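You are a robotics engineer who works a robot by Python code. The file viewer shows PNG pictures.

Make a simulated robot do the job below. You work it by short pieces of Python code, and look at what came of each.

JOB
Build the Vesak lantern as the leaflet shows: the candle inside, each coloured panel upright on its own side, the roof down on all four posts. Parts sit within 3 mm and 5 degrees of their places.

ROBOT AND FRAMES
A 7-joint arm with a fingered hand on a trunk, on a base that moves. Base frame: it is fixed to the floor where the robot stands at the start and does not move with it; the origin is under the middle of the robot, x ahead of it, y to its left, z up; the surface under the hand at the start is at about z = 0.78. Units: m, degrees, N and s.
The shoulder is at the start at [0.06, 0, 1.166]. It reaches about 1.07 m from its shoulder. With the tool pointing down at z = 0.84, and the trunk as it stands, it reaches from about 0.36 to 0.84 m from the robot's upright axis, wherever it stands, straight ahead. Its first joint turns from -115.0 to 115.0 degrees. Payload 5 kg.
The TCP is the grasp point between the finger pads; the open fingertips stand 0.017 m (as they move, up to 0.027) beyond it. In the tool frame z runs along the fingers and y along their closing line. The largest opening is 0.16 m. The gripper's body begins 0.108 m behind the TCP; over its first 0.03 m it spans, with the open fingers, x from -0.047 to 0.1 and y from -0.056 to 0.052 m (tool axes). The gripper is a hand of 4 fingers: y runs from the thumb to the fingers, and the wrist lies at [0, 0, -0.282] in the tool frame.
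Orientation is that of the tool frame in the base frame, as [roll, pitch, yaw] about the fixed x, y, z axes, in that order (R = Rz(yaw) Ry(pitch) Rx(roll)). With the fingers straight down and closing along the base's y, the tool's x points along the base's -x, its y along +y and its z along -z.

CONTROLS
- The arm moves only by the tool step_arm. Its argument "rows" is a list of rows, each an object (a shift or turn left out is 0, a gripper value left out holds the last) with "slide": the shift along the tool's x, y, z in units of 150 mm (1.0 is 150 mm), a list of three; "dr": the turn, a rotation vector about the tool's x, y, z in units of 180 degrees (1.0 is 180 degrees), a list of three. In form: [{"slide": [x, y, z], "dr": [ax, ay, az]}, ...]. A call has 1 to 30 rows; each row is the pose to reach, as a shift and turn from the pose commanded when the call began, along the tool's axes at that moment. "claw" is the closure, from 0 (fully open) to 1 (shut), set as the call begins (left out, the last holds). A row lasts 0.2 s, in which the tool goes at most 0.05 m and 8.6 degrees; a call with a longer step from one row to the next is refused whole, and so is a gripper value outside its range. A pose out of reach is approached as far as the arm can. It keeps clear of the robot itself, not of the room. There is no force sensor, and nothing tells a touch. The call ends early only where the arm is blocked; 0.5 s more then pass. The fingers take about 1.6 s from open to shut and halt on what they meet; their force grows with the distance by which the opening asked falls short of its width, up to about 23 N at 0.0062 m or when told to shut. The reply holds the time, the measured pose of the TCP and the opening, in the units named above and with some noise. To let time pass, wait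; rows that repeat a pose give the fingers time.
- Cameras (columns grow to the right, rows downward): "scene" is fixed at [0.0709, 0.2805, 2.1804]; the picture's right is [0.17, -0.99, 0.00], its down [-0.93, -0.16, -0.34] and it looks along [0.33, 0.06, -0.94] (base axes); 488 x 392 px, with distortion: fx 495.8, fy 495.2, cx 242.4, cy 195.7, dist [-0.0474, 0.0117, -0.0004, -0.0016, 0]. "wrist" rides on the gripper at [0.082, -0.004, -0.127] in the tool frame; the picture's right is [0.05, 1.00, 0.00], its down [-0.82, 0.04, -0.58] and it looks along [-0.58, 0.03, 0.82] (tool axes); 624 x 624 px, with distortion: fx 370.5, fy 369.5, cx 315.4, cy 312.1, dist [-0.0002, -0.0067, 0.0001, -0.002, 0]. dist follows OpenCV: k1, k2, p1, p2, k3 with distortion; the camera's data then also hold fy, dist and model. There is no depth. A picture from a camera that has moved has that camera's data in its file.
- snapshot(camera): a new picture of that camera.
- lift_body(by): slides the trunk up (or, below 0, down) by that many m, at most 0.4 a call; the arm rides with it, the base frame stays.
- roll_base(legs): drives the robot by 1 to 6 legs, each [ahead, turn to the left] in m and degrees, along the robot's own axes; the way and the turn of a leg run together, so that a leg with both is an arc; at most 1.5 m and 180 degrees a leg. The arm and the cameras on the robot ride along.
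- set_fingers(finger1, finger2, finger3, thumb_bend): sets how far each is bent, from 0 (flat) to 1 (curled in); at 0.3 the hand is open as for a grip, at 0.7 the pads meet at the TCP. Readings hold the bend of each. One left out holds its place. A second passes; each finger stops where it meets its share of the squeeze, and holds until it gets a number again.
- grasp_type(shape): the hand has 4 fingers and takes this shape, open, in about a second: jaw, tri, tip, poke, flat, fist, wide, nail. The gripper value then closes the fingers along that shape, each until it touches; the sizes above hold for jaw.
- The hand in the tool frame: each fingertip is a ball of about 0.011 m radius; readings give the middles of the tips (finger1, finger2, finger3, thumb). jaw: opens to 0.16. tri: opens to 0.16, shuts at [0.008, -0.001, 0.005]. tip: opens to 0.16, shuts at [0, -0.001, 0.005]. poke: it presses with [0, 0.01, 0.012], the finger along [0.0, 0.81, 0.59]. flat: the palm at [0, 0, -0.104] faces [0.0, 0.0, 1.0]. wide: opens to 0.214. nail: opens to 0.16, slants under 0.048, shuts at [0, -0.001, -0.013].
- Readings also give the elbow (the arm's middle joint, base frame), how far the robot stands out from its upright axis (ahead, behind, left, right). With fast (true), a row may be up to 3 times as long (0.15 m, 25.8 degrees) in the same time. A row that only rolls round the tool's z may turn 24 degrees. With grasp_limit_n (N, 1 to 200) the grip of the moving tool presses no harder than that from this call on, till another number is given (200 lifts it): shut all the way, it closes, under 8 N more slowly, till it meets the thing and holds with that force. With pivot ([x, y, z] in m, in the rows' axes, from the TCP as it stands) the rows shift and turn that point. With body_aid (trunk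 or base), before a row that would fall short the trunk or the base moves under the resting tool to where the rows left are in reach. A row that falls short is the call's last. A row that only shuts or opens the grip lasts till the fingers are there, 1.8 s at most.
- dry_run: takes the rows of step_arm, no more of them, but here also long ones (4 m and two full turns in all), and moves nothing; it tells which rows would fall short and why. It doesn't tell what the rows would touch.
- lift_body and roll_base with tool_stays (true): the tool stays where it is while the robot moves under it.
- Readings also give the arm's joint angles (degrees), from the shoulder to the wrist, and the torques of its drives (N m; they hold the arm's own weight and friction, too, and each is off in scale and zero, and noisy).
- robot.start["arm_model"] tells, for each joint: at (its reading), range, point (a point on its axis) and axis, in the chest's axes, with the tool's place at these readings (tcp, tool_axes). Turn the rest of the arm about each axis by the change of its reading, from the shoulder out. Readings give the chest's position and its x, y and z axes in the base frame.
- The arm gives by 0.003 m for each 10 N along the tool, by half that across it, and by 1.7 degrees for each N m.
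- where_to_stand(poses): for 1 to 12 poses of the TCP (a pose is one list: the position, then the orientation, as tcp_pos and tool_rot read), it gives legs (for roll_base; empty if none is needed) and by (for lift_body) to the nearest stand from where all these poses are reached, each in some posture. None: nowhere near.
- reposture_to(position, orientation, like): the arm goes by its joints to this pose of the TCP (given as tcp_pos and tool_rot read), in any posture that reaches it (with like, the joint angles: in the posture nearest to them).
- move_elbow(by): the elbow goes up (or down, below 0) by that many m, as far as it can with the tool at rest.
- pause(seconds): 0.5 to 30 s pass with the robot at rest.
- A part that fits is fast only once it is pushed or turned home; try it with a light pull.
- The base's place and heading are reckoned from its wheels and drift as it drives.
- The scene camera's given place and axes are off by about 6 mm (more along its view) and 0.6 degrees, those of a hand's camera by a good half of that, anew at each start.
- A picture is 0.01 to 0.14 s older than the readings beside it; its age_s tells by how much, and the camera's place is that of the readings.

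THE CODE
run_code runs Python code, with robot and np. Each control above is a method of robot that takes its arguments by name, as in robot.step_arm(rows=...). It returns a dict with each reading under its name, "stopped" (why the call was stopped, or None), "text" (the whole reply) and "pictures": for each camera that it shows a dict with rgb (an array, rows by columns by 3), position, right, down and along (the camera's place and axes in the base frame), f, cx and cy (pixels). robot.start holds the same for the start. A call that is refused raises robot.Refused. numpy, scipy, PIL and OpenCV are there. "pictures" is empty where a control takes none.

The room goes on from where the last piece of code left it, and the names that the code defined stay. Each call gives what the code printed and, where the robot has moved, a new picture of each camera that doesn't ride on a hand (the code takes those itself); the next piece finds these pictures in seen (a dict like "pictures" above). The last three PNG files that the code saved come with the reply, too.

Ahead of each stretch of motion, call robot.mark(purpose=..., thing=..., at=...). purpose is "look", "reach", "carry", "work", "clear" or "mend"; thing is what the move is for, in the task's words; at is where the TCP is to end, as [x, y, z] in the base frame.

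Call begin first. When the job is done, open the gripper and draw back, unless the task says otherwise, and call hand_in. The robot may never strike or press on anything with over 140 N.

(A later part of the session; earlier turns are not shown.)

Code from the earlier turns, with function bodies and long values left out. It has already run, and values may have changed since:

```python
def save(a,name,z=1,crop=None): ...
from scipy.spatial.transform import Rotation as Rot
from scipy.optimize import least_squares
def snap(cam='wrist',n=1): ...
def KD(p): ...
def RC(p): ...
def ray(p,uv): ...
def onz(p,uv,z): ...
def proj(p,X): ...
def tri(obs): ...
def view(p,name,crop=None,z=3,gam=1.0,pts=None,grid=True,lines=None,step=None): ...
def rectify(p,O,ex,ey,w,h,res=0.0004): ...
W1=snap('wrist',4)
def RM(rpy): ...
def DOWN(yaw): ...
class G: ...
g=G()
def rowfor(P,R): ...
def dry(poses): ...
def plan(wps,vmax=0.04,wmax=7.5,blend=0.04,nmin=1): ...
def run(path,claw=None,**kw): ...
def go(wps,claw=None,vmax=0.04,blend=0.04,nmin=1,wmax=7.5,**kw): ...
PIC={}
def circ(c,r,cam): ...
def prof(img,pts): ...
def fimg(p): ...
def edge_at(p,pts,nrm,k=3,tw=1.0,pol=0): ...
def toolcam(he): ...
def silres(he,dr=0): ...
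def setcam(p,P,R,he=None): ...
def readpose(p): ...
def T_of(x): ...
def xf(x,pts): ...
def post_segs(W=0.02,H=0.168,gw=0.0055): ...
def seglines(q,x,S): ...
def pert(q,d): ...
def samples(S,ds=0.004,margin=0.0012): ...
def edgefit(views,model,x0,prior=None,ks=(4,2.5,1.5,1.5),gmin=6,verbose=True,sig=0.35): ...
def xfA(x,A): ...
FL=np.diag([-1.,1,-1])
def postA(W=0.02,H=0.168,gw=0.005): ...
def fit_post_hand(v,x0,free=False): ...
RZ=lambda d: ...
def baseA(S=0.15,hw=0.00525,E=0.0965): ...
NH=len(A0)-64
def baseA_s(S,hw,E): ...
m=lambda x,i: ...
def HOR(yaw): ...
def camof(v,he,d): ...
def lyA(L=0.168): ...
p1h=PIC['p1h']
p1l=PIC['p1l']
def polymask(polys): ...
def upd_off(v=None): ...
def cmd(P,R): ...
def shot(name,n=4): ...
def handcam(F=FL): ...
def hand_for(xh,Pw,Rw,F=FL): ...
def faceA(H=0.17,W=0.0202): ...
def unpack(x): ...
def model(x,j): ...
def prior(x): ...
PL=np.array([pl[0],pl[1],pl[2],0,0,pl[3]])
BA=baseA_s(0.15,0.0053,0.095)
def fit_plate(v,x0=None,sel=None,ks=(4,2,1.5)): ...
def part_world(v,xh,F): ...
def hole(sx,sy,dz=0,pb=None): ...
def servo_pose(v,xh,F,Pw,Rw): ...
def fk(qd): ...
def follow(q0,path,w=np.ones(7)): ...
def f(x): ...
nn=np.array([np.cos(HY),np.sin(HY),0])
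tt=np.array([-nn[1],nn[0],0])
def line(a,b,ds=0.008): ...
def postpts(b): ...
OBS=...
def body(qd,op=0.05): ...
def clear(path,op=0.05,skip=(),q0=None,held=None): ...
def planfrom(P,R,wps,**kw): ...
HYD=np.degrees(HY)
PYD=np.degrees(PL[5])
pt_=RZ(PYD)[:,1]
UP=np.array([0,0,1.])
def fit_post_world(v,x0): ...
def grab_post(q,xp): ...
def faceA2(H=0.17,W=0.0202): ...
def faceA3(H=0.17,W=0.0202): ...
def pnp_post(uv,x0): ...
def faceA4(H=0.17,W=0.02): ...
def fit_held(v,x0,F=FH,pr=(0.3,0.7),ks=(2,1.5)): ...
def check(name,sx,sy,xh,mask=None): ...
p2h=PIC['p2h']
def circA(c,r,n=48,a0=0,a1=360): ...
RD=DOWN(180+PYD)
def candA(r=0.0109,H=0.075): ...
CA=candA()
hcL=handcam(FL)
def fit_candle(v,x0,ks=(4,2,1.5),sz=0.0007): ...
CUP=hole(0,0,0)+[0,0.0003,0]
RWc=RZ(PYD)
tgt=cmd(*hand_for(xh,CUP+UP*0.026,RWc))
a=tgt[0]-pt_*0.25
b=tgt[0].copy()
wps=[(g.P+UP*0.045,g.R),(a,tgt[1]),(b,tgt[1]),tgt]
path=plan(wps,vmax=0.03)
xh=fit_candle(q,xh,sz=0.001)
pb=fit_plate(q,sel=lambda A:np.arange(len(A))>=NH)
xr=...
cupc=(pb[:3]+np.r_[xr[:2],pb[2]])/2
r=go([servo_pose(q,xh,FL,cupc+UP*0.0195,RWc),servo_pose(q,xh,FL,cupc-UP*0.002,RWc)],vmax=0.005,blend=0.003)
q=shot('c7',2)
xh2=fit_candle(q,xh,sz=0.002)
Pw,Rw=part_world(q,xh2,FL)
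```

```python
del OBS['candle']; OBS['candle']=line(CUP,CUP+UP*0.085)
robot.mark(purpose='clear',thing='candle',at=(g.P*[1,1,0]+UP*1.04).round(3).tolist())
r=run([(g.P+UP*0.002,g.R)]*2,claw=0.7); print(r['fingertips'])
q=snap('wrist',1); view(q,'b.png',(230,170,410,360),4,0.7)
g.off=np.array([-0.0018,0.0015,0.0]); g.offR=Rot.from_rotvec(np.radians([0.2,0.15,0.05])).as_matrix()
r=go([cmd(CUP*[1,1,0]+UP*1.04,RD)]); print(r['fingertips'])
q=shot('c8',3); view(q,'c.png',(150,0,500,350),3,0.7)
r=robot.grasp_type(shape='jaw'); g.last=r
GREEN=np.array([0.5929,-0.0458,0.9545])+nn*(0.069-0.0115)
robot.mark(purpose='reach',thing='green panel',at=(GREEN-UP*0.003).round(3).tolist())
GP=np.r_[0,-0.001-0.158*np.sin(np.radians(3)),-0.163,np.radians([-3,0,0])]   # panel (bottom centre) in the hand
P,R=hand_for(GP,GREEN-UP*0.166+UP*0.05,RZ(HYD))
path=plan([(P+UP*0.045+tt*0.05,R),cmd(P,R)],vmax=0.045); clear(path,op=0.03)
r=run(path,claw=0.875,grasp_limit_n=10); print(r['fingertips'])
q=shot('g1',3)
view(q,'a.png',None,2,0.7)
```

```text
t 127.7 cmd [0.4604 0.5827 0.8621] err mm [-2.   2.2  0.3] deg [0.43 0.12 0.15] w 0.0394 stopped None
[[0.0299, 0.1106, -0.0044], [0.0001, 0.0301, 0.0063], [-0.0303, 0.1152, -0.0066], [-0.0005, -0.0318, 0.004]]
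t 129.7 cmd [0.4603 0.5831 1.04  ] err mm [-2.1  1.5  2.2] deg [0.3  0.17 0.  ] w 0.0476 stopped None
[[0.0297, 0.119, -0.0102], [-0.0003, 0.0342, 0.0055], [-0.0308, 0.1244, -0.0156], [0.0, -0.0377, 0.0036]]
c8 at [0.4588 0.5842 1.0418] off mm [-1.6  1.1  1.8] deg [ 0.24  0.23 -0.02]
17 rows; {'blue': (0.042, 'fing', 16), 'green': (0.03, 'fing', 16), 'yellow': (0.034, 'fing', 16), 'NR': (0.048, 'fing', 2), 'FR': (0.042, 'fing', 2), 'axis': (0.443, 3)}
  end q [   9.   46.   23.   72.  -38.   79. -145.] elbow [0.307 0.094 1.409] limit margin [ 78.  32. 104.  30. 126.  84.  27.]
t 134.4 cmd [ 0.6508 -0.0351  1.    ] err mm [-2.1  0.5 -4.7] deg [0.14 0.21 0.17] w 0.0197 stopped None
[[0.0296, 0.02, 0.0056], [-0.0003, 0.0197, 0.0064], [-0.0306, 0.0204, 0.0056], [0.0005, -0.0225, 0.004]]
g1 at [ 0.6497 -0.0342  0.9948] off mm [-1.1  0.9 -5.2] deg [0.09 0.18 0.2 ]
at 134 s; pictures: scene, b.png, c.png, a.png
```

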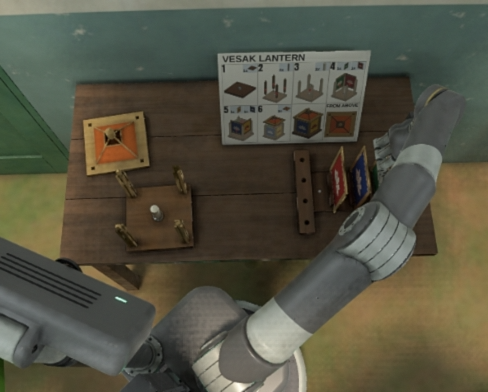

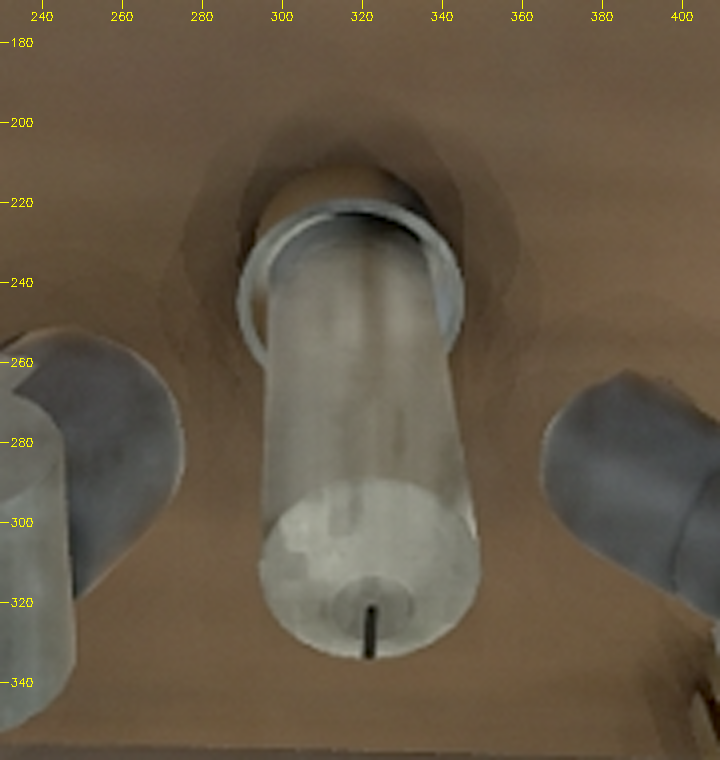

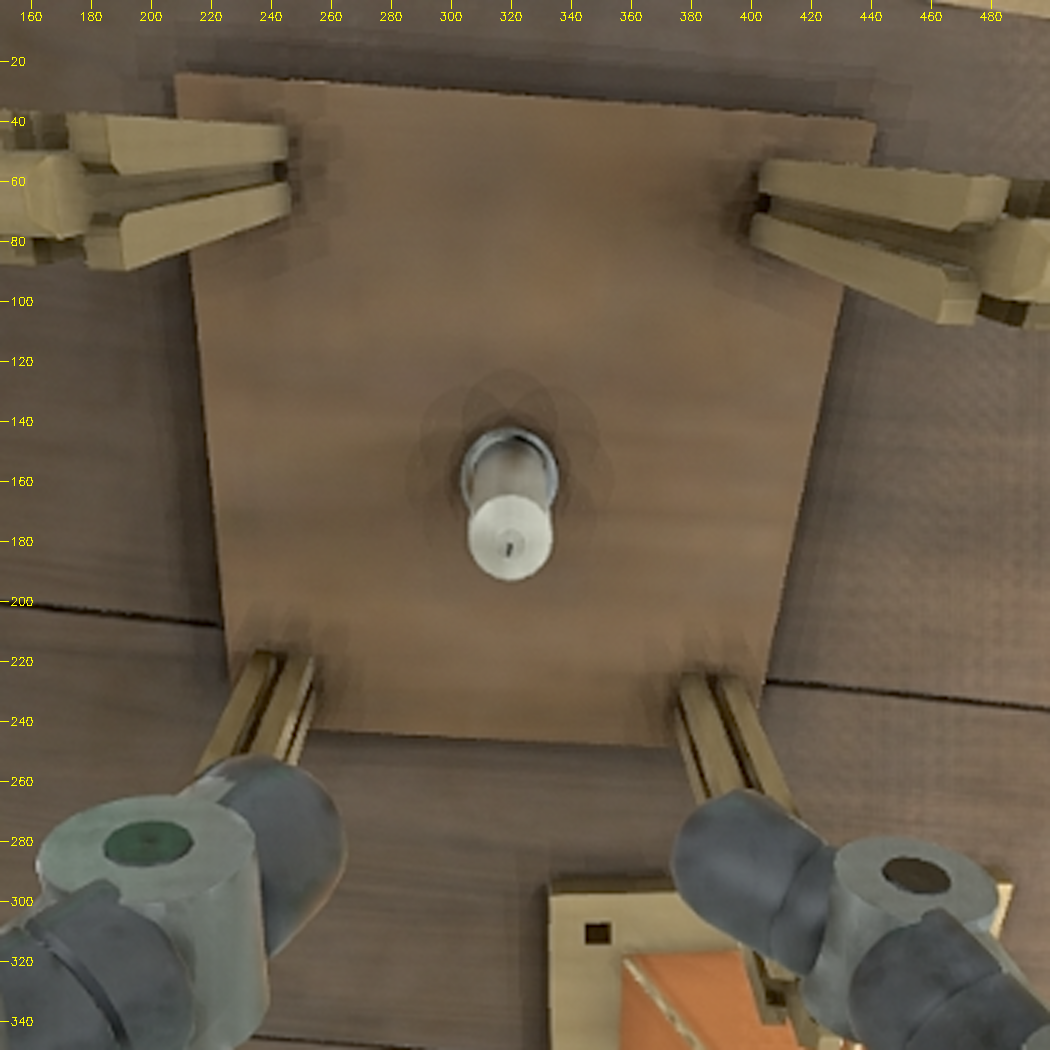

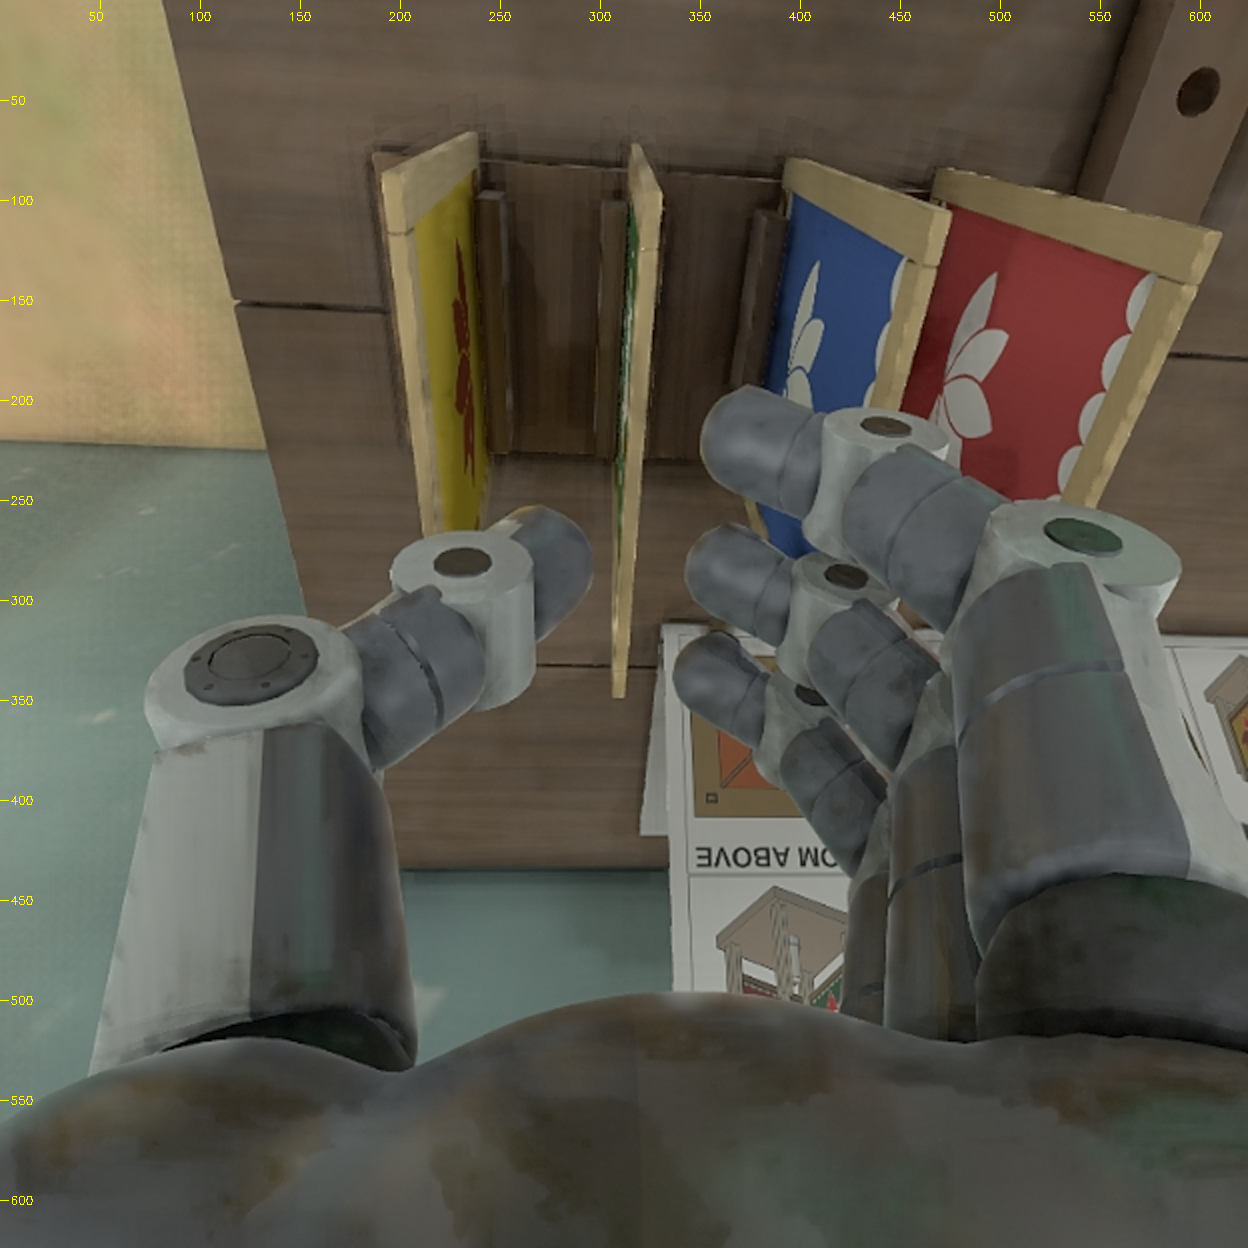

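```python
def panelA(cam,x,W,H,T,full=False):
    t,R=T_of(x); c=(cam['position']-t)@R; w=W/2;h=T/2; S=[]
    sy=1 if c[1]>h else (-1 if c[1]<-h else 0); sx=-1 if c[0]<-w else (1 if c[0]>w else 0); top=c[2]>H
    for s in (-1,1):
        if s!=sy or not top: S.append((((-w,s*h,H),(w,s*h,H)),0.005))      # silhouette long top edges
        for e in (-1,1):
            vis=(s==sy)+(e==sx)
            if vis==1: S.append((((e*w,s*h,0.0),(e*w,s*h,H)),0.008))
    for e in (-1,1):
        if e!=sx: S.append((((e*w,-h,H),(e*w,h,H)),0.0004))
    if sx: S.append((((sx*w,-h,0),(sx*w,h,0)),0.0004))
    return np.vstack([samples([s],ds,0.001 if ds<0.001 else 0.003) for s,ds in S])
def panelfit(views,cams,x0,dims,prior,ks=(3,2,1.5)):
    As=[panelA(c,x0,*dims) for c in cams]
    def m(x,i):
        d=x[6:9] if len(x)>6 else dims
        return cams[i],xfA(x[:6],As[i]*[d[0]/dims[0],d[2]/dims[2],d[1]/dims[1],1,1,1])
    return edgefit(views,m,x0,prior=prior,ks=ks,gmin=5),m
g1=q
cn={'green':([(W1,(333.3,253.5)),(g1,(327.5,96.5))],[(W1,(353.5,385.5)),(g1,(309.3,348.5))],[(W1,(331.8,181.8)),(g1,(317.7,72))]),
'yellow':([(W1,(261.5,264)),(g1,(195.5,85.5))],[(W1,(298.3,391.8)),(p1h,(7.5,393.8))],[(W1,(275,191.5)),(g1,(236.5,66))]),
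'blue':([(W1,(420.3,240.2)),(g1,(472,104.5))],[(W1,(420.5,377.5)),(p2h,(537,121))],[(W1,(389.5,171.5)),(g1,(395,78.5))]),
'red':([(W1,(510.8,225.3)),(g1,(607,115.5))],[(p1l,(208,384)),(p1h,(211.5,402)),(p2h,(450.5,115.5))],[(W1,(448.5,161.5)),(g1,(470,84))])}
PAN={}
for nm,(a,b,c) in cn.items():
    A_,ra=tri(a);B_,rb=tri(b);C_,rc=tri(c); print(nm,A_,B_,C_,'W',np.linalg.norm(B_-A_).round(4),'H',np.linalg.norm(A_-C_).round(4),'lean',np.degrees((A_-C_)@tt/0.166).round(1),'yaw',np.degrees(np.arctan2(*(B_-A_)[1::-1])).round(1),np.abs(np.r_[ra,rb,rc]).max().round(1))
    PAN[nm]=(A_,B_,C_)
view(g1,'a.png',(180,55,350,135),7.5,0.7); view(g1,'b.png',(285,300,345,365),9,0.7)
```

```text
green [ 0.5822 -0.0465  0.9533] [ 0.7129 -0.0221  0.9595] [ 0.5815 -0.0419  0.7835] W 0.1332 H 0.1698 lean -1.6 yaw 10.6 0.7
yellow [ 0.5916 -0.0988  0.9535] [ 0.7277 -0.0731  0.955 ] [ 0.5934 -0.104   0.7834] W 0.1386 H 0.1702 lean 1.9 yaw 10.7 0.8
blue [0.5698 0.0135 0.9548] [0.7049 0.0383 0.9554] [0.5703 0.0201 0.7795] W 0.1374 H 0.1754 lean -2.2 yaw 10.4 0.5
red [0.5582 0.0746 0.9533] [0.6938 0.0999 0.9547] [0.5583 0.0815 0.7805] W 0.1379 H 0.1729 lean -2.3 yaw 10.6 2.6
at 134 s; pictures: a.png, b.png
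```

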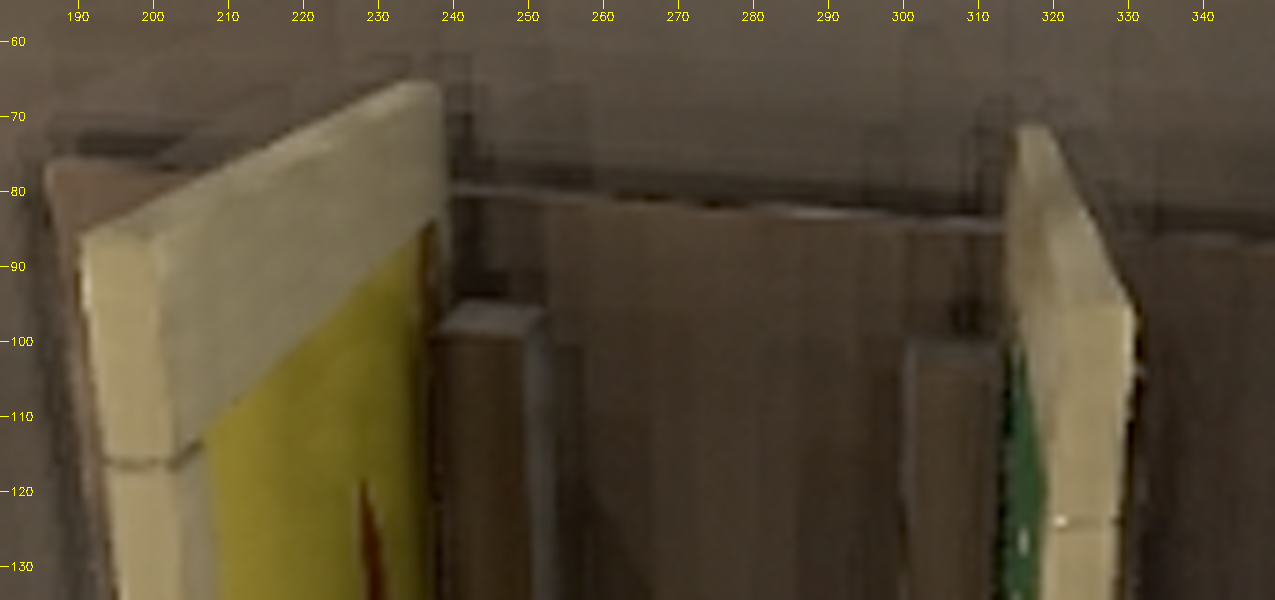

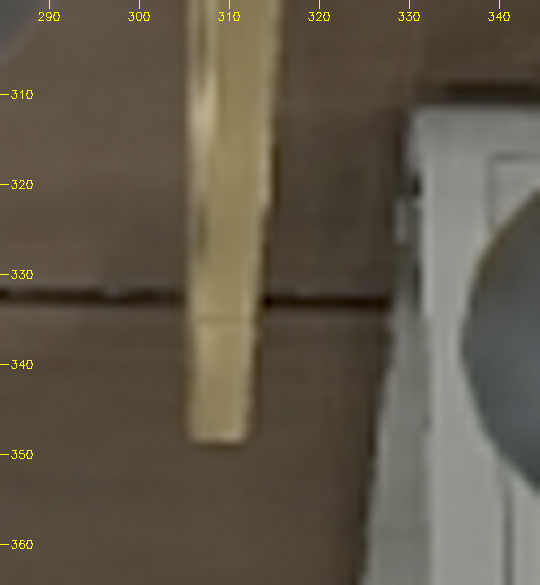

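```python
DIM=(0.1385,0.169,0.004)
def x_from(nm):
    A_,B_,C_=PAN[nm]; lean=(A_-C_)@tt/0.169; top=A_+nn*0.0692; top[2]=0.9545
    rv=-lean*nn; x=np.r_[0,0,0,rv[0],rv[1],np.radians(10.7)]; x[:3]=top-xf(x,[0,0,0.169])[0]; return x
def fit_rack(v,x0,ks=(3,2,1.5)):
    def pr(x):
        t,R=T_of(x); return np.array([(x[2]-0.7855)/0.001,R[2,0]/0.001,(x[5]-x0[5])/np.radians(0.7),(R[:,2]@tt-T_of(x0)[1][:,2]@tt)/0.01])
    x,m=panelfit([v],[v],x0,DIM,pr,ks); return x,m
xg,m=fit_rack(g1,x_from('green')); print(xg[:3],np.degrees(xg[3:]),'top',xf(xg,[0,0,0.169]),'was',xf(x_from('green'),[0,0,0.169]))
view(g1,'a.png',(280,55,360,365),4,0.7,pts=proj(g1,m(xg,0)[1][:,:3]))
def grip_pose(xg,depth=0.003,rx=-3.0):
    top=xf(xg,[0,0,0.169])[0]; t,R=T_of(xg)
    Rh=Rot.from_euler('x',rx,degrees=True).as_matrix()
    Rhand=R@Rh.T
    return top-Rhand@np.array([0,-0.001,depth]),Rhand@FL
P,R=grip_pose(xg); print(P,Rot.from_matrix(R).as_euler('xyz',degrees=True),Rot.from_matrix(g.R).as_euler('xyz',degrees=True))
```

```text
n [81] med abs px [0.11]
[ 0.6493 -0.0298  0.7848] [ 1.3844  0.2939 10.8812] top [[ 0.6502 -0.0339  0.9538]] was [[ 0.6501 -0.0332  0.9545]]
[ 0.6499 -0.0326  0.9509] [ 175.585    -0.0272 -169.1184] [ 177.2761    0.1758 -168.8704]
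at 134 s; pictures: a.png
```

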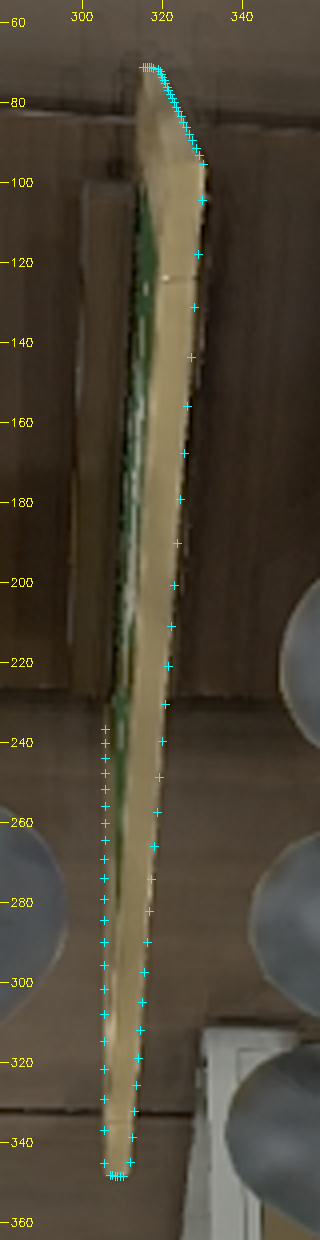

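```python
def grip_pose(xg,depth=0.002,rx=-3.0):
    top=xf(xg,[0,0,0.169])[0]; Rhand=RZ(np.degrees(xg[5]))@Rot.from_euler('x',-rx,degrees=True).as_matrix()
    return top-Rhand@np.array([0,-0.0012,depth]),Rhand@FL
def to_hand(v,x,F=FL):
    t,R=T_of(x); Rhand=v['Rt']@F.T; th=Rhand.T@(t-v['Pt']); Rh=Rhand.T@R
    zx=np.cross([0,0,1],Rh[:,2]); s=np.linalg.norm(zx); rv=zx/max(s,1e-12)*np.arcsin(s); Rz=Rot.from_rotvec(rv).as_matrix().T@Rh
    return np.r_[th,rv[:2],np.arctan2(Rz[1,0],Rz[0,0])]
P,R=grip_pose(xg); r=go([cmd(P,R)],vmax=0.018)
q=shot('g2',2); xg2,m=fit_rack(q,xg); xh=to_hand(q,xg2); print(xh[:3],np.degrees(xh[3:]),'top in hand',xf(xh,[0,0,0.169]))
view(q,'a.png',(180,40,480,420),3.2,0.7,pts=proj(q,m(xg2,0)[1][:,:3]))
```

```text
t 135.8 cmd [ 0.651  -0.0335  0.957 ] err mm [-1.1  0.7 -1.6] deg [0.01 0.06 0.12] w 0.0201 stopped None
g2 at [ 0.6498 -0.0334  0.9549] off mm [-1.2  0.  -2.1] deg [-0.02  0.1   0.09]
n [79] med abs px [0.15]
[-0.0001 -0.0053 -0.169 ] [-1.2629  0.1033  0.0939] top in hand [[ 0.0002 -0.0016 -0.    ]]
at 136 s; pictures: scene, a.png
```

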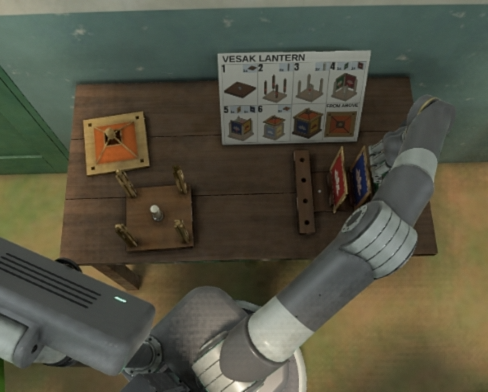

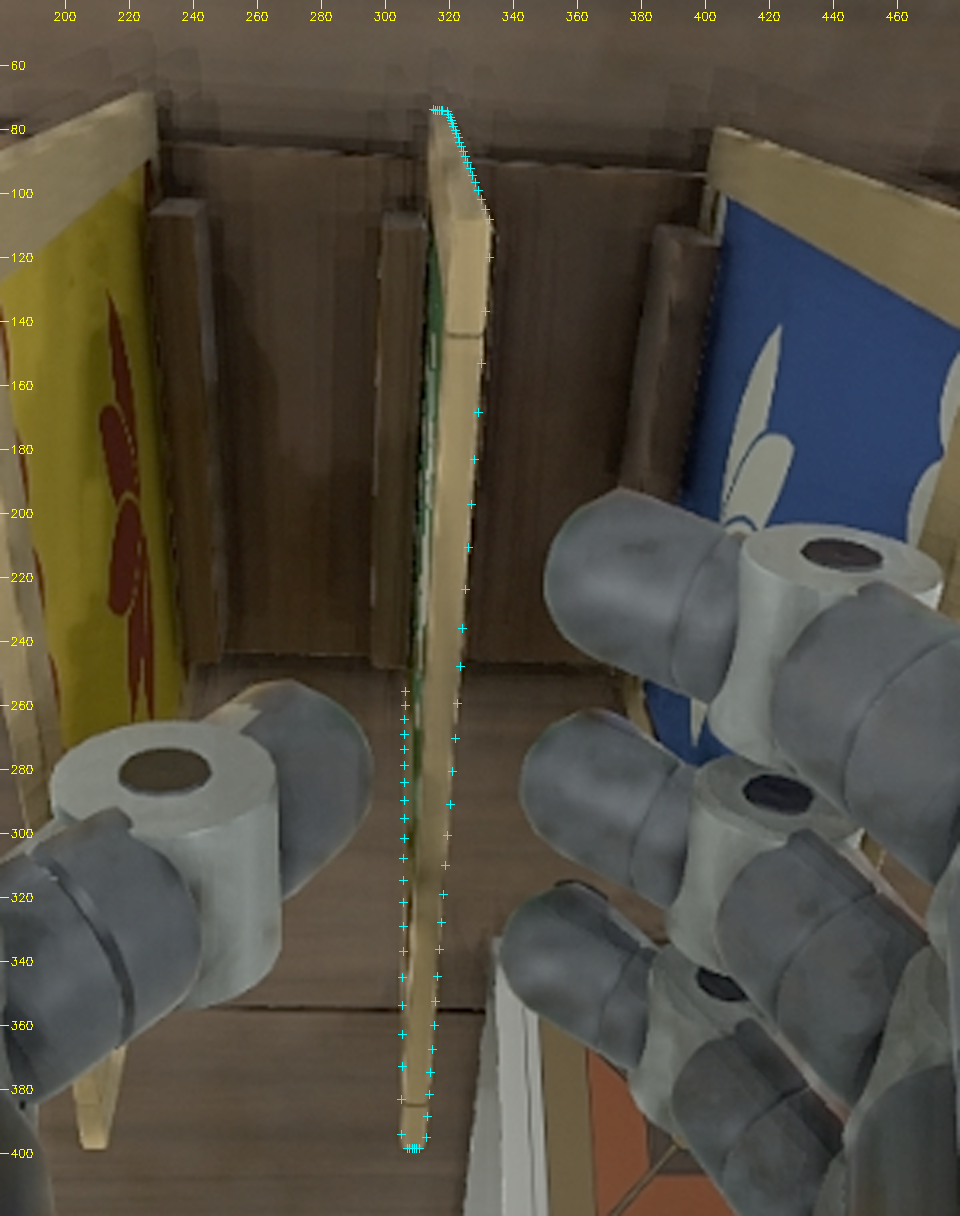

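```python
P=g.P-UP*0.002
r=run([(P,g.R)]*4,claw=1.0); print(r['fingertips'],r['bend'])
robot.mark(purpose='carry',thing='green panel',at=(hole(0,1,0.167)).round(3).tolist())
r=go([(g.P+UP*0.05,g.R)],vmax=0.02); print(r['fingertips'],r['bend'])
q=shot('g3',2)
def fit_panel_held(v,x0,ks=(5,3,1.5),free=False):
    x0=np.array(x0,float)
    for it in range(2):
        x,m=panelfit([v],[hcL],x0,DIM,lambda x:np.array([(x[4]-x0[4])/np.radians(0.5),(xf(x,[0,0,0.169])[0,2]-xf(x0,[0,0,0.169])[0,2])/0.001]),ks if it==0 else (2,1.5)); x0=np.r_[x[:4],x[4],x[5]]
    print('held',x[:3],np.degrees(x[3:]).round(2),'top',xf(x,[0,0,0.169])); return x,m
view(q,'a.png',(180,40,480,420),3.2,0.7)
```

```text
t 137.1 cmd [ 0.651  -0.0335  0.955 ] err mm [-1.9  1.1 -1.4] deg [0.01 0.06 0.12] w 0.0009 stopped None
[[0.0305, 0.0109, 0.0063], [-0.0007, 0.0102, 0.0067], [-0.0297, 0.011, 0.0054], [-0.0001, -0.0152, 0.0049]] [0.7, 0.7, 0.7, 0.7]
t 138.5 cmd [ 0.651  -0.0335  1.005 ] err mm [-2.5  2.  -1.9] deg [ 0.03 -0.04  0.12] w 0.0001 stopped None
[[0.0299, 0.0095, 0.006], [0.0003, 0.0118, 0.0059], [-0.0304, 0.0101, 0.0055], [0.0004, -0.012, 0.0046]] [0.7, 0.7, 0.7, 0.7]
g3 at [ 0.6499 -0.0318  1.003 ] off mm [-1.1  1.6 -2. ] deg [-0.04  0.    0.13]
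at 138 s; pictures: scene, a.png
```

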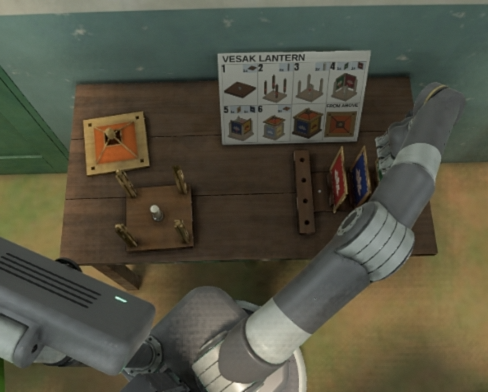

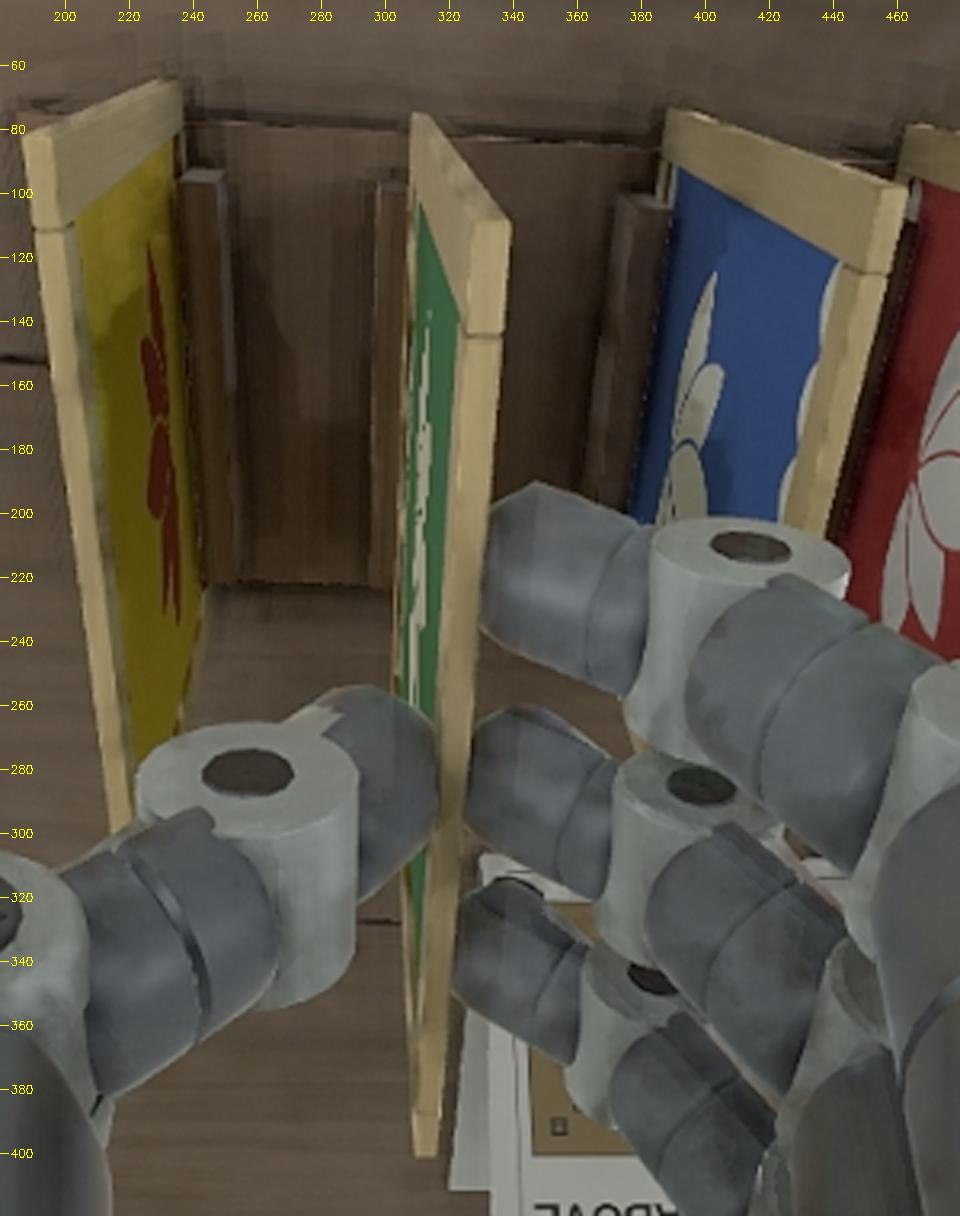

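```python
def panel_init(uv,x0):
    pts=[(-0.06925,0,0),(-0.06925,0,0.169),(0.06925,0,0.169)]
    o=least_squares(lambda x:np.r_[(proj(hcL,xf(x,pts))-np.array(uv)).ravel(),(x[4]-x0[4])/np.radians(1)],x0,x_scale=1e-3); return o.x
xh=panel_init([(311,75),(333,108),(312.5,401)],xh); print(xh[:3],np.degrees(xh[3:]))
xh,m=fit_panel_held(q,xh,ks=(2,1.5))
view(q,'a.png',(270,60,370,410),3.6,0.7,pts=proj(hcL,m(xh,0)[1][:,:3]))
c8=PIC['c8']
def postTopA():
    A=[]
    for sx in (-1,1):
        for sy in (-1,1):
            k=[(sx*0.01,sy*0.01,0.17),(sx*0.01,sy*0.0047,0.17),(sx*0.0047,sy*0.0047,0.17),(sx*0.0047,sy*0.01,0.17)]
            A.append(samples([(k[i],k[(i+1)%4]) for i in range(4)],0.002,0.001))
    return np.vstack(A)
PT=postTopA()
pts=np.vstack([xfA(np.r_[hole(sx,sy),0,0,PL[5]],PT)[:,:3] for sx in (-1,1) for sy in (-1,1)])
view(c8,'b.png',(120,20,530,360),3.2,0.7,pts=proj(c8,pts))
```

```text
[ 0.0006 -0.009  -0.1672] [-3.1662 -0.323   0.1605]
n [74] med abs px [0.12]
n [74] med abs px [0.12]
held [ 0.0006 -0.0094 -0.1673] [-3.29 -0.25  0.18] top [[-0.0001  0.0003  0.0015]]
at 138 s; pictures: a.png, b.png
```

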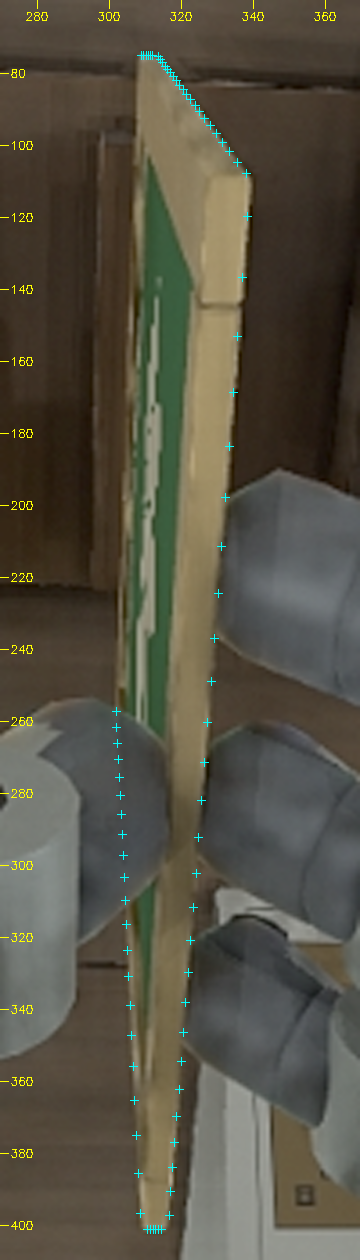

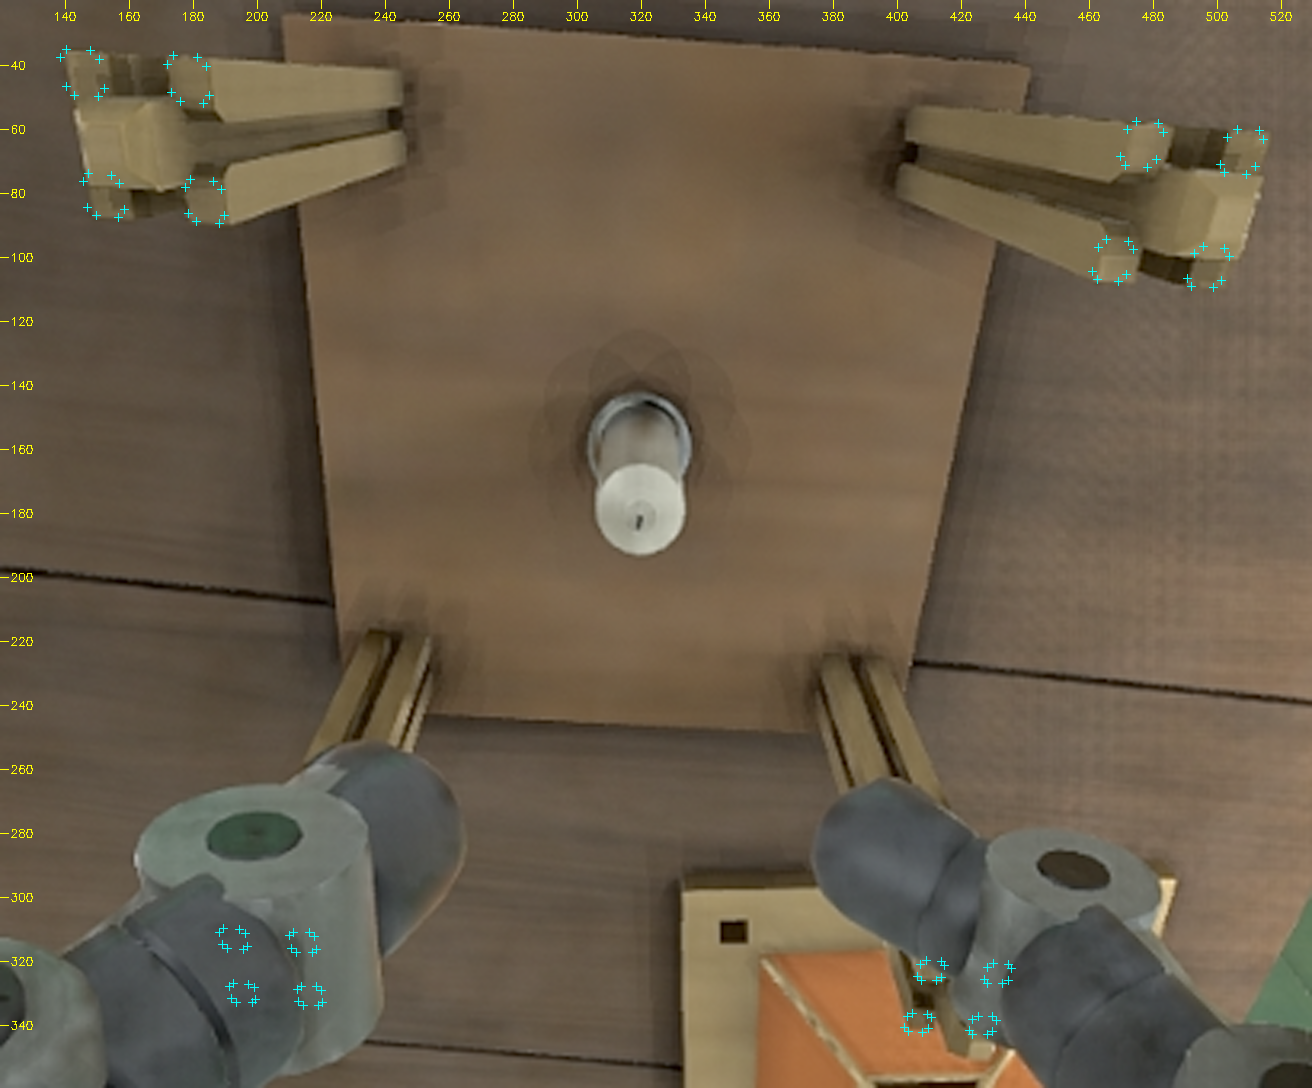

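```python
del OBS['green']
heldP=lambda xh:[FL@v for v in np.vstack([xf(xh,line([-0.069,0,z],[0.069,0,z],0.015)) for z in (0,0.05,0.1)])]
g.off=np.array([-0.0018,0.0015,0.0005]); g.offR=Rot.from_rotvec(np.radians([0.2,0.15,0.05])).as_matrix()
tgt=cmd(*hand_for(xh,hole(0,1,0.197),RZ(PYD)))
wps=[(g.P*[1,1,0]+UP*1.18,g.R),(tgt[0]+UP*0.022-pt_*0.03,tgt[1]),tgt]
path=plan(wps,vmax=0.042,blend=0.035); clear(path,op=0.004,held=heldP(xh)); print(dry(path)[:60])
r=run(path); print(r['joint angles'],r['fingertips'])
q=shot('g4',2); xh,m=fit_panel_held(q,xh)
pts=np.vstack([xfA(np.r_[hole(sx,sy),0,0,PL[5]],PT)[:,:3] for sx in (-1,1) for sy in (-1,1)])
view(q,'a.png',None,2,0.7,pts=np.vstack([proj(q,pts)[::2],proj(q,xfA(PL,BA)[NH:,:3])]))
view(q,'b.png',(270,35,360,125),10,0.7,pts=np.vstack([proj(q,pts),proj(hcL,m(xh,0)[1][:,:3])]))
view(q,'c.png',(260,190,350,280),10,0.7,pts=np.vstack([proj(q,pts),proj(hcL,m(xh,0)[1][:,:3])]))
```

```text
24 rows; {'FL': (0.01, 'held', 23), 'red': (0.058, 'held', 7), 'blue': (0.057, 'held', 6), 'yellow': (0.055, 'fing', 0), 'NL': (0.011, 'held', 23), 'NR': (0.029, 'held', 18), 'FR': (0.028, 'held', 18), 'axis': (0.415, 17)}
  end q [-37.  17.  50.  97. -35.  84. -74.] elbow [0.215 0.332 1.53 ] limit margin [ 75.  22.  97.  42. 120.  59.  14.]
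every row is in reach
fingertips at the last pose, as now be
t 143.7 cmd [0.4427 0.6554 1.166 ] err mm [-0.3  1.6  0.5] deg [ 0.03  0.06 -0.22] w 0.0001 stopped None
[-38.0, 16.9, 49.2, 97.3, -34.6, 83.1, -73.6] [[0.0299, 0.0095, 0.006], [-0.0002, 0.0092, 0.0059], [-0.0303, 0.0099, 0.0069], [0.0, -0.013, 0.0051]]
g4 at [0.4433 0.6564 1.1657] off mm [ 0.6  1.  -0.3] deg [ 0.    0.07 -0.17]
n [68] med abs px [0.16]
n [69] med abs px [0.16]
held [-0.0025 -0.0103 -0.1665] [-3.49  0.89  0.35] top [[0.0001 0.     0.0021]]
at 144 s; pictures: scene, a.png, b.png, c.png
```

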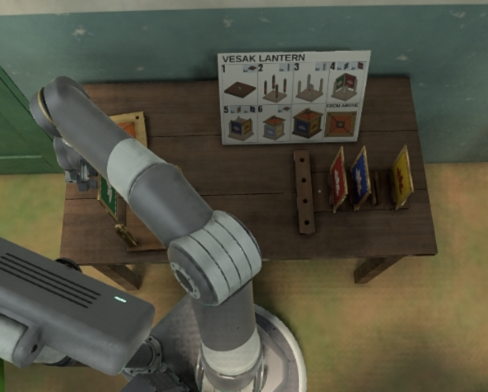

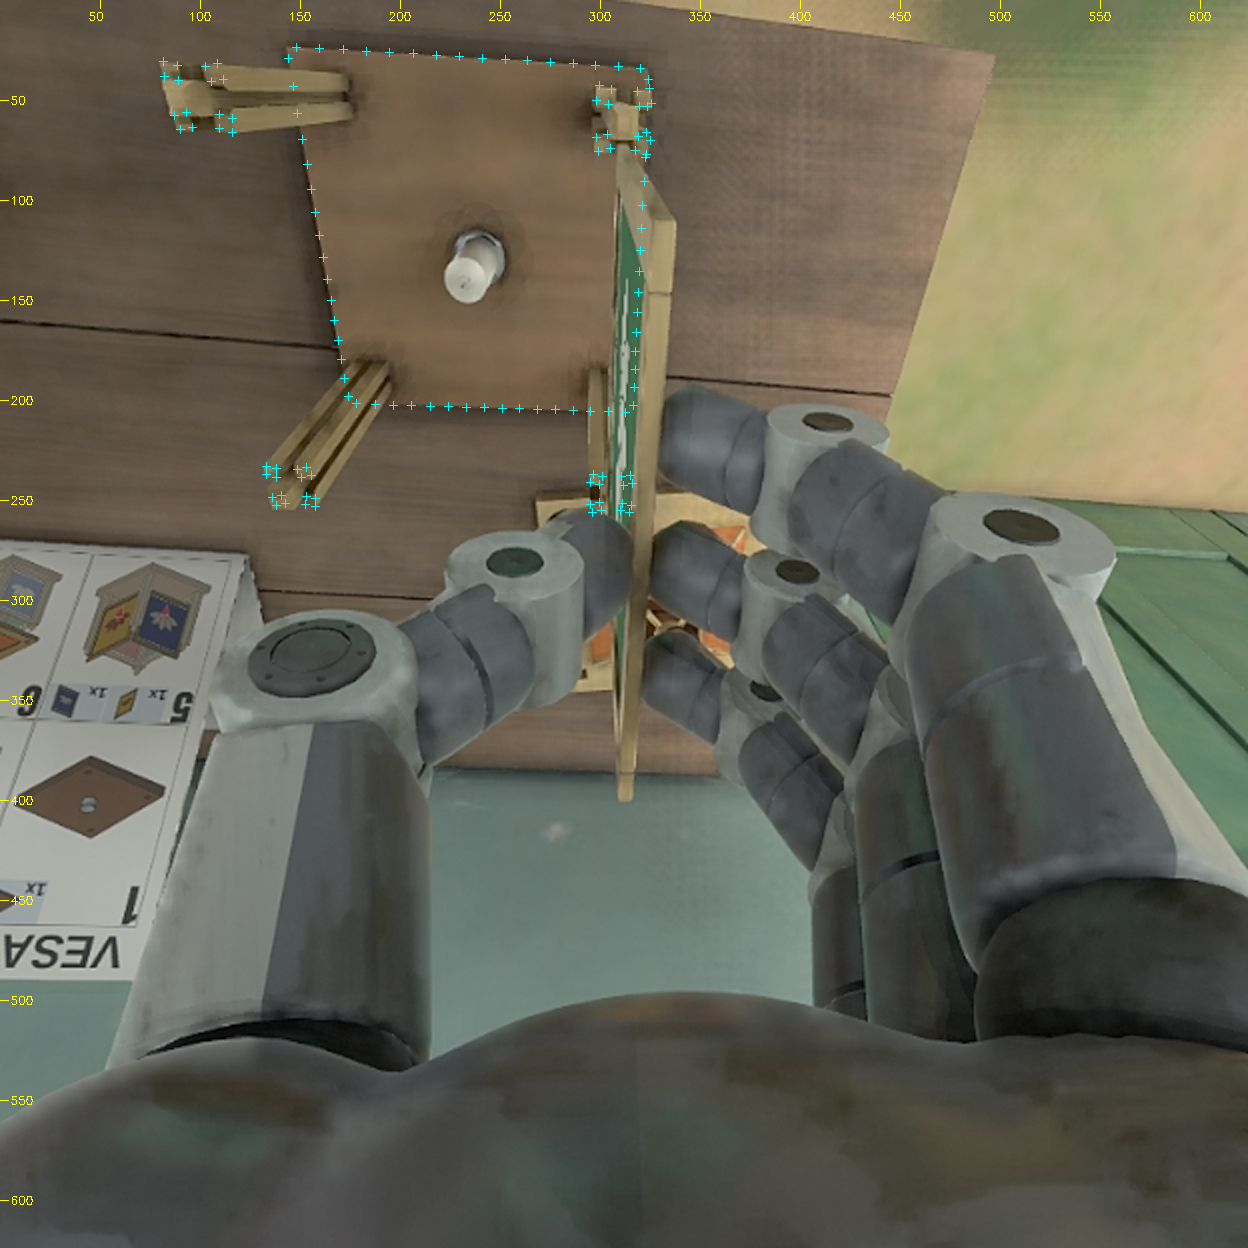

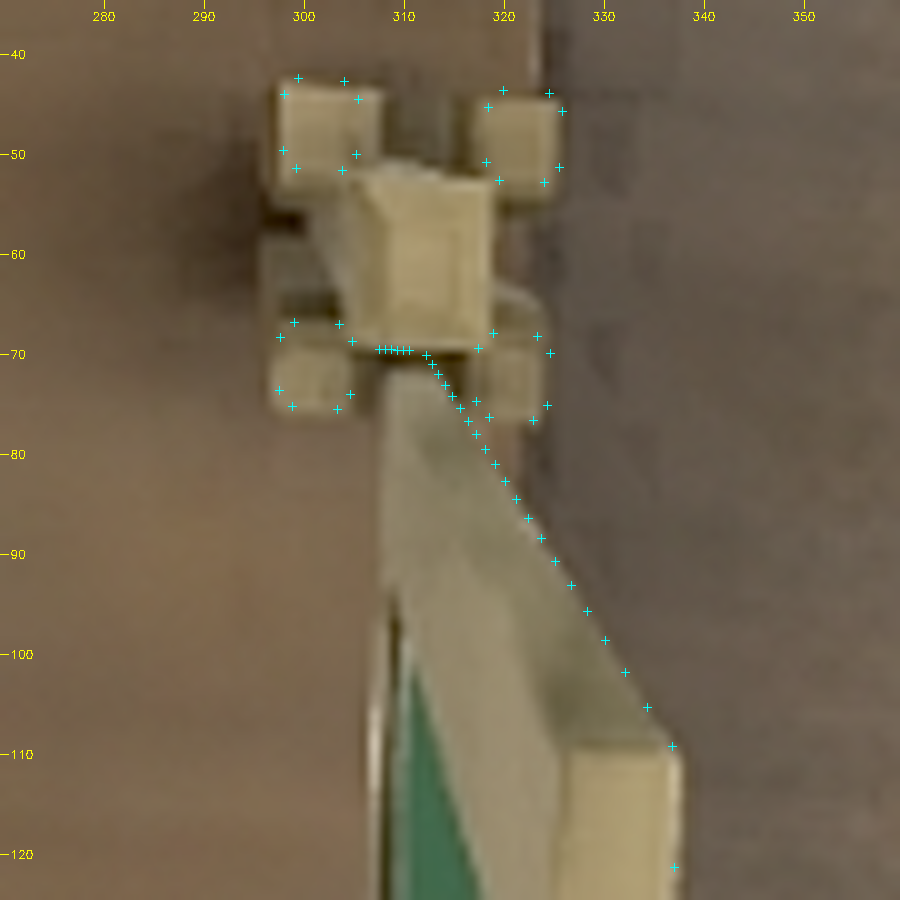

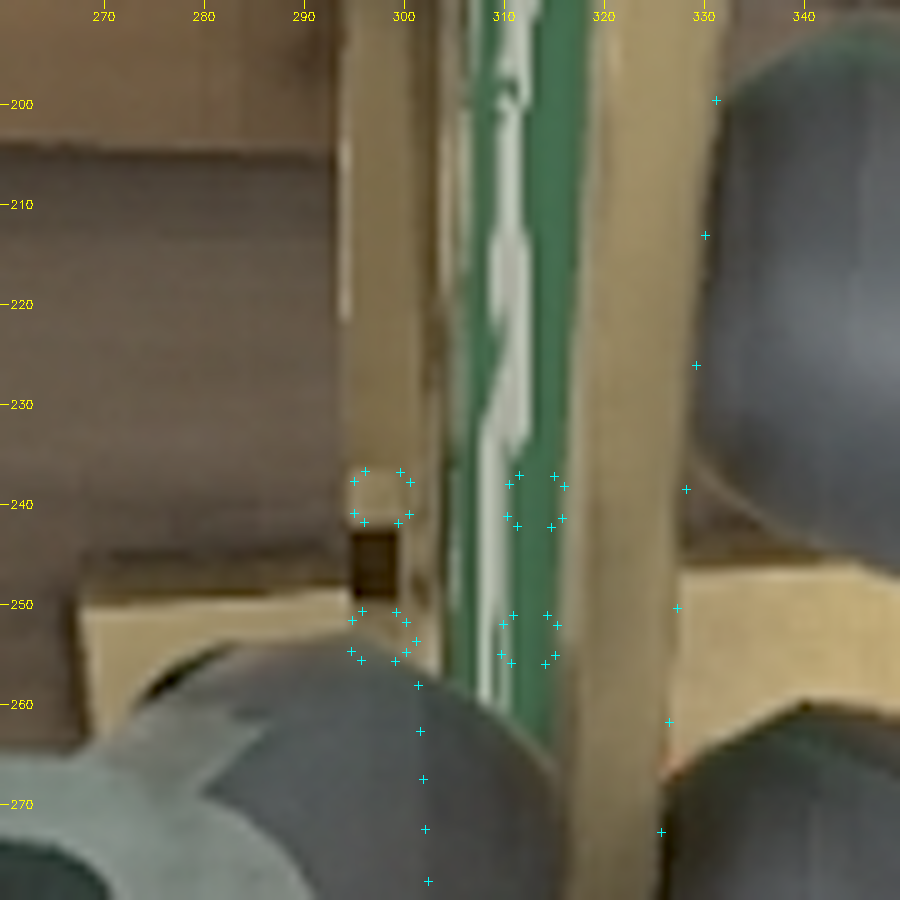

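```python
def panelA(cam,x,W,H,T,full=False):
    t,R=T_of(x); c=(cam['position']-t)@R; w=W/2;h=T/2; S=[]
    sy=1 if c[1]>h else (-1 if c[1]<-h else 0); sx=-1 if c[0]<-w else (1 if c[0]>w else 0); top=c[2]>H
    for s in (-1,1):
        if s!=sy or not top: S.append((((-w,s*h,H),(w,s*h,H)),0.005,0))
        for e in (-1,1):
            vis=(s==sy)+(e==sx)
            if vis==1: S.append((((e*w,s*h,0.0),(e*w,s*h,H)),0.008,0))
    for e in (-1,1):
        if e!=sx: S.append((((e*w,-h,H),(e*w,h,H)),0.0004,0))
    if sx: S.append((((sx*w,-h,0),(sx*w,h,0)),0.0004,1))
    if sx: S.append((((sx*w,-h,H),(sx*w,h,H)),0.0004,1))
    out=[]
    for s,ds,pol in S:
        A=samples([s],ds,0.001 if ds<0.001 else 0.003); out.append(np.c_[A,np.full(len(A),pol)])
    return np.vstack(out)
def panelfit(views,cams,x0,dims,prior,ks=(3,2,1.5)):
    As=[panelA(c,x0,*dims) for c in cams]
    m=lambda x,i:(cams[i],xfA(x[:6],As[i]))
    return edgefit(views,m,x0,prior=prior,ks=ks,gmin=4,verbose=False),m
xh=panel_init([(310,71.4),(331.7,109.4),(312.7,400.3)],xh); print(xh[:3],np.degrees(xh[3:]))
xh,m=fit_panel_held(q,xh,ks=(1.5,1.2))
def posttop(v,sx,sy,pb,ks=(2,1.2)):
    A=PT[np.maximum(np.abs(PT[:,0]),np.abs(PT[:,1]))>0.0099]; x0=hole(sx,sy,0,pb)
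    x=edgefit([v],lambda x,i:(v,xfA([x[0],x[1],x0[2],0,0,pb[5]],A)),x0[:2],ks=ks,gmin=5,prior=lambda x:(x-x0[:2])/0.001,verbose=False)
    return np.r_[x,x0[2]+0.17]
def inplate(X,pb): return ((np.array(X)-pb[:3])@T_of(pb)[1]*1000).round(1)
def plate_outline(v,mask=None):
    if mask is not None: v['mask']=mask
    pb=fit_plate(v,sel=lambda A:np.arange(len(A))>=NH); v.pop('mask',None); return pb
MP=polymask([[(292,0),(345,0),(345,420),(292,420)],[(100,270),(290,245),(624,180),(624,624),(100,624)]])
pb=plate_outline(q,MP); print('plate',(pb[:3]-PL[:3])*1000,np.degrees(pb[5]-PL[5]))
print('NL top',inplate(posttop(q,-1,1,pb),pb),'NR top',inplate(posttop(q,-1,-1,pb),pb),'FR',inplate(posttop(q,1,-1,pb),pb))
def report(q,xh,pb):
    Pw,Rw=part_world(q,xh,FL)
    print('corners in plate frame mm: near-cam',inplate(Pw+Rw@[-0.06925,0,0],pb),'far',inplate(Pw+Rw@[0.06925,0,0],pb),'top centre',inplate(Pw+Rw@[0,0,0.169],pb))
report(q,xh,pb)
view(q,'b.png',(270,35,360,125),10,0.7,pts=np.vstack([proj(hcL,m(xh,0)[1][:,:3])]))
```

```text
[-0.0015 -0.0094 -0.1669] [-3.2771  0.4813  0.4088]
held [-0.0013 -0.0097 -0.1671] [-3.28  0.49  0.26] top [[0.0001 0.     0.0016]]
n [39] med abs px [0.14]
plate [ 0.2463 -0.6635 -0.8758] -0.028688878246948595
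NL top [-74.7  75.3 170. ] NR top [-74.8 -75.2 170. ] FR [ 75.3 -75.3 170. ]
corners in plate frame mm: near-cam [-69.   73.8 198.1] far [ 69.4  73.6 196.3] top centre [  2.3  74.3 366.2]
at 144 s; pictures: b.png
```

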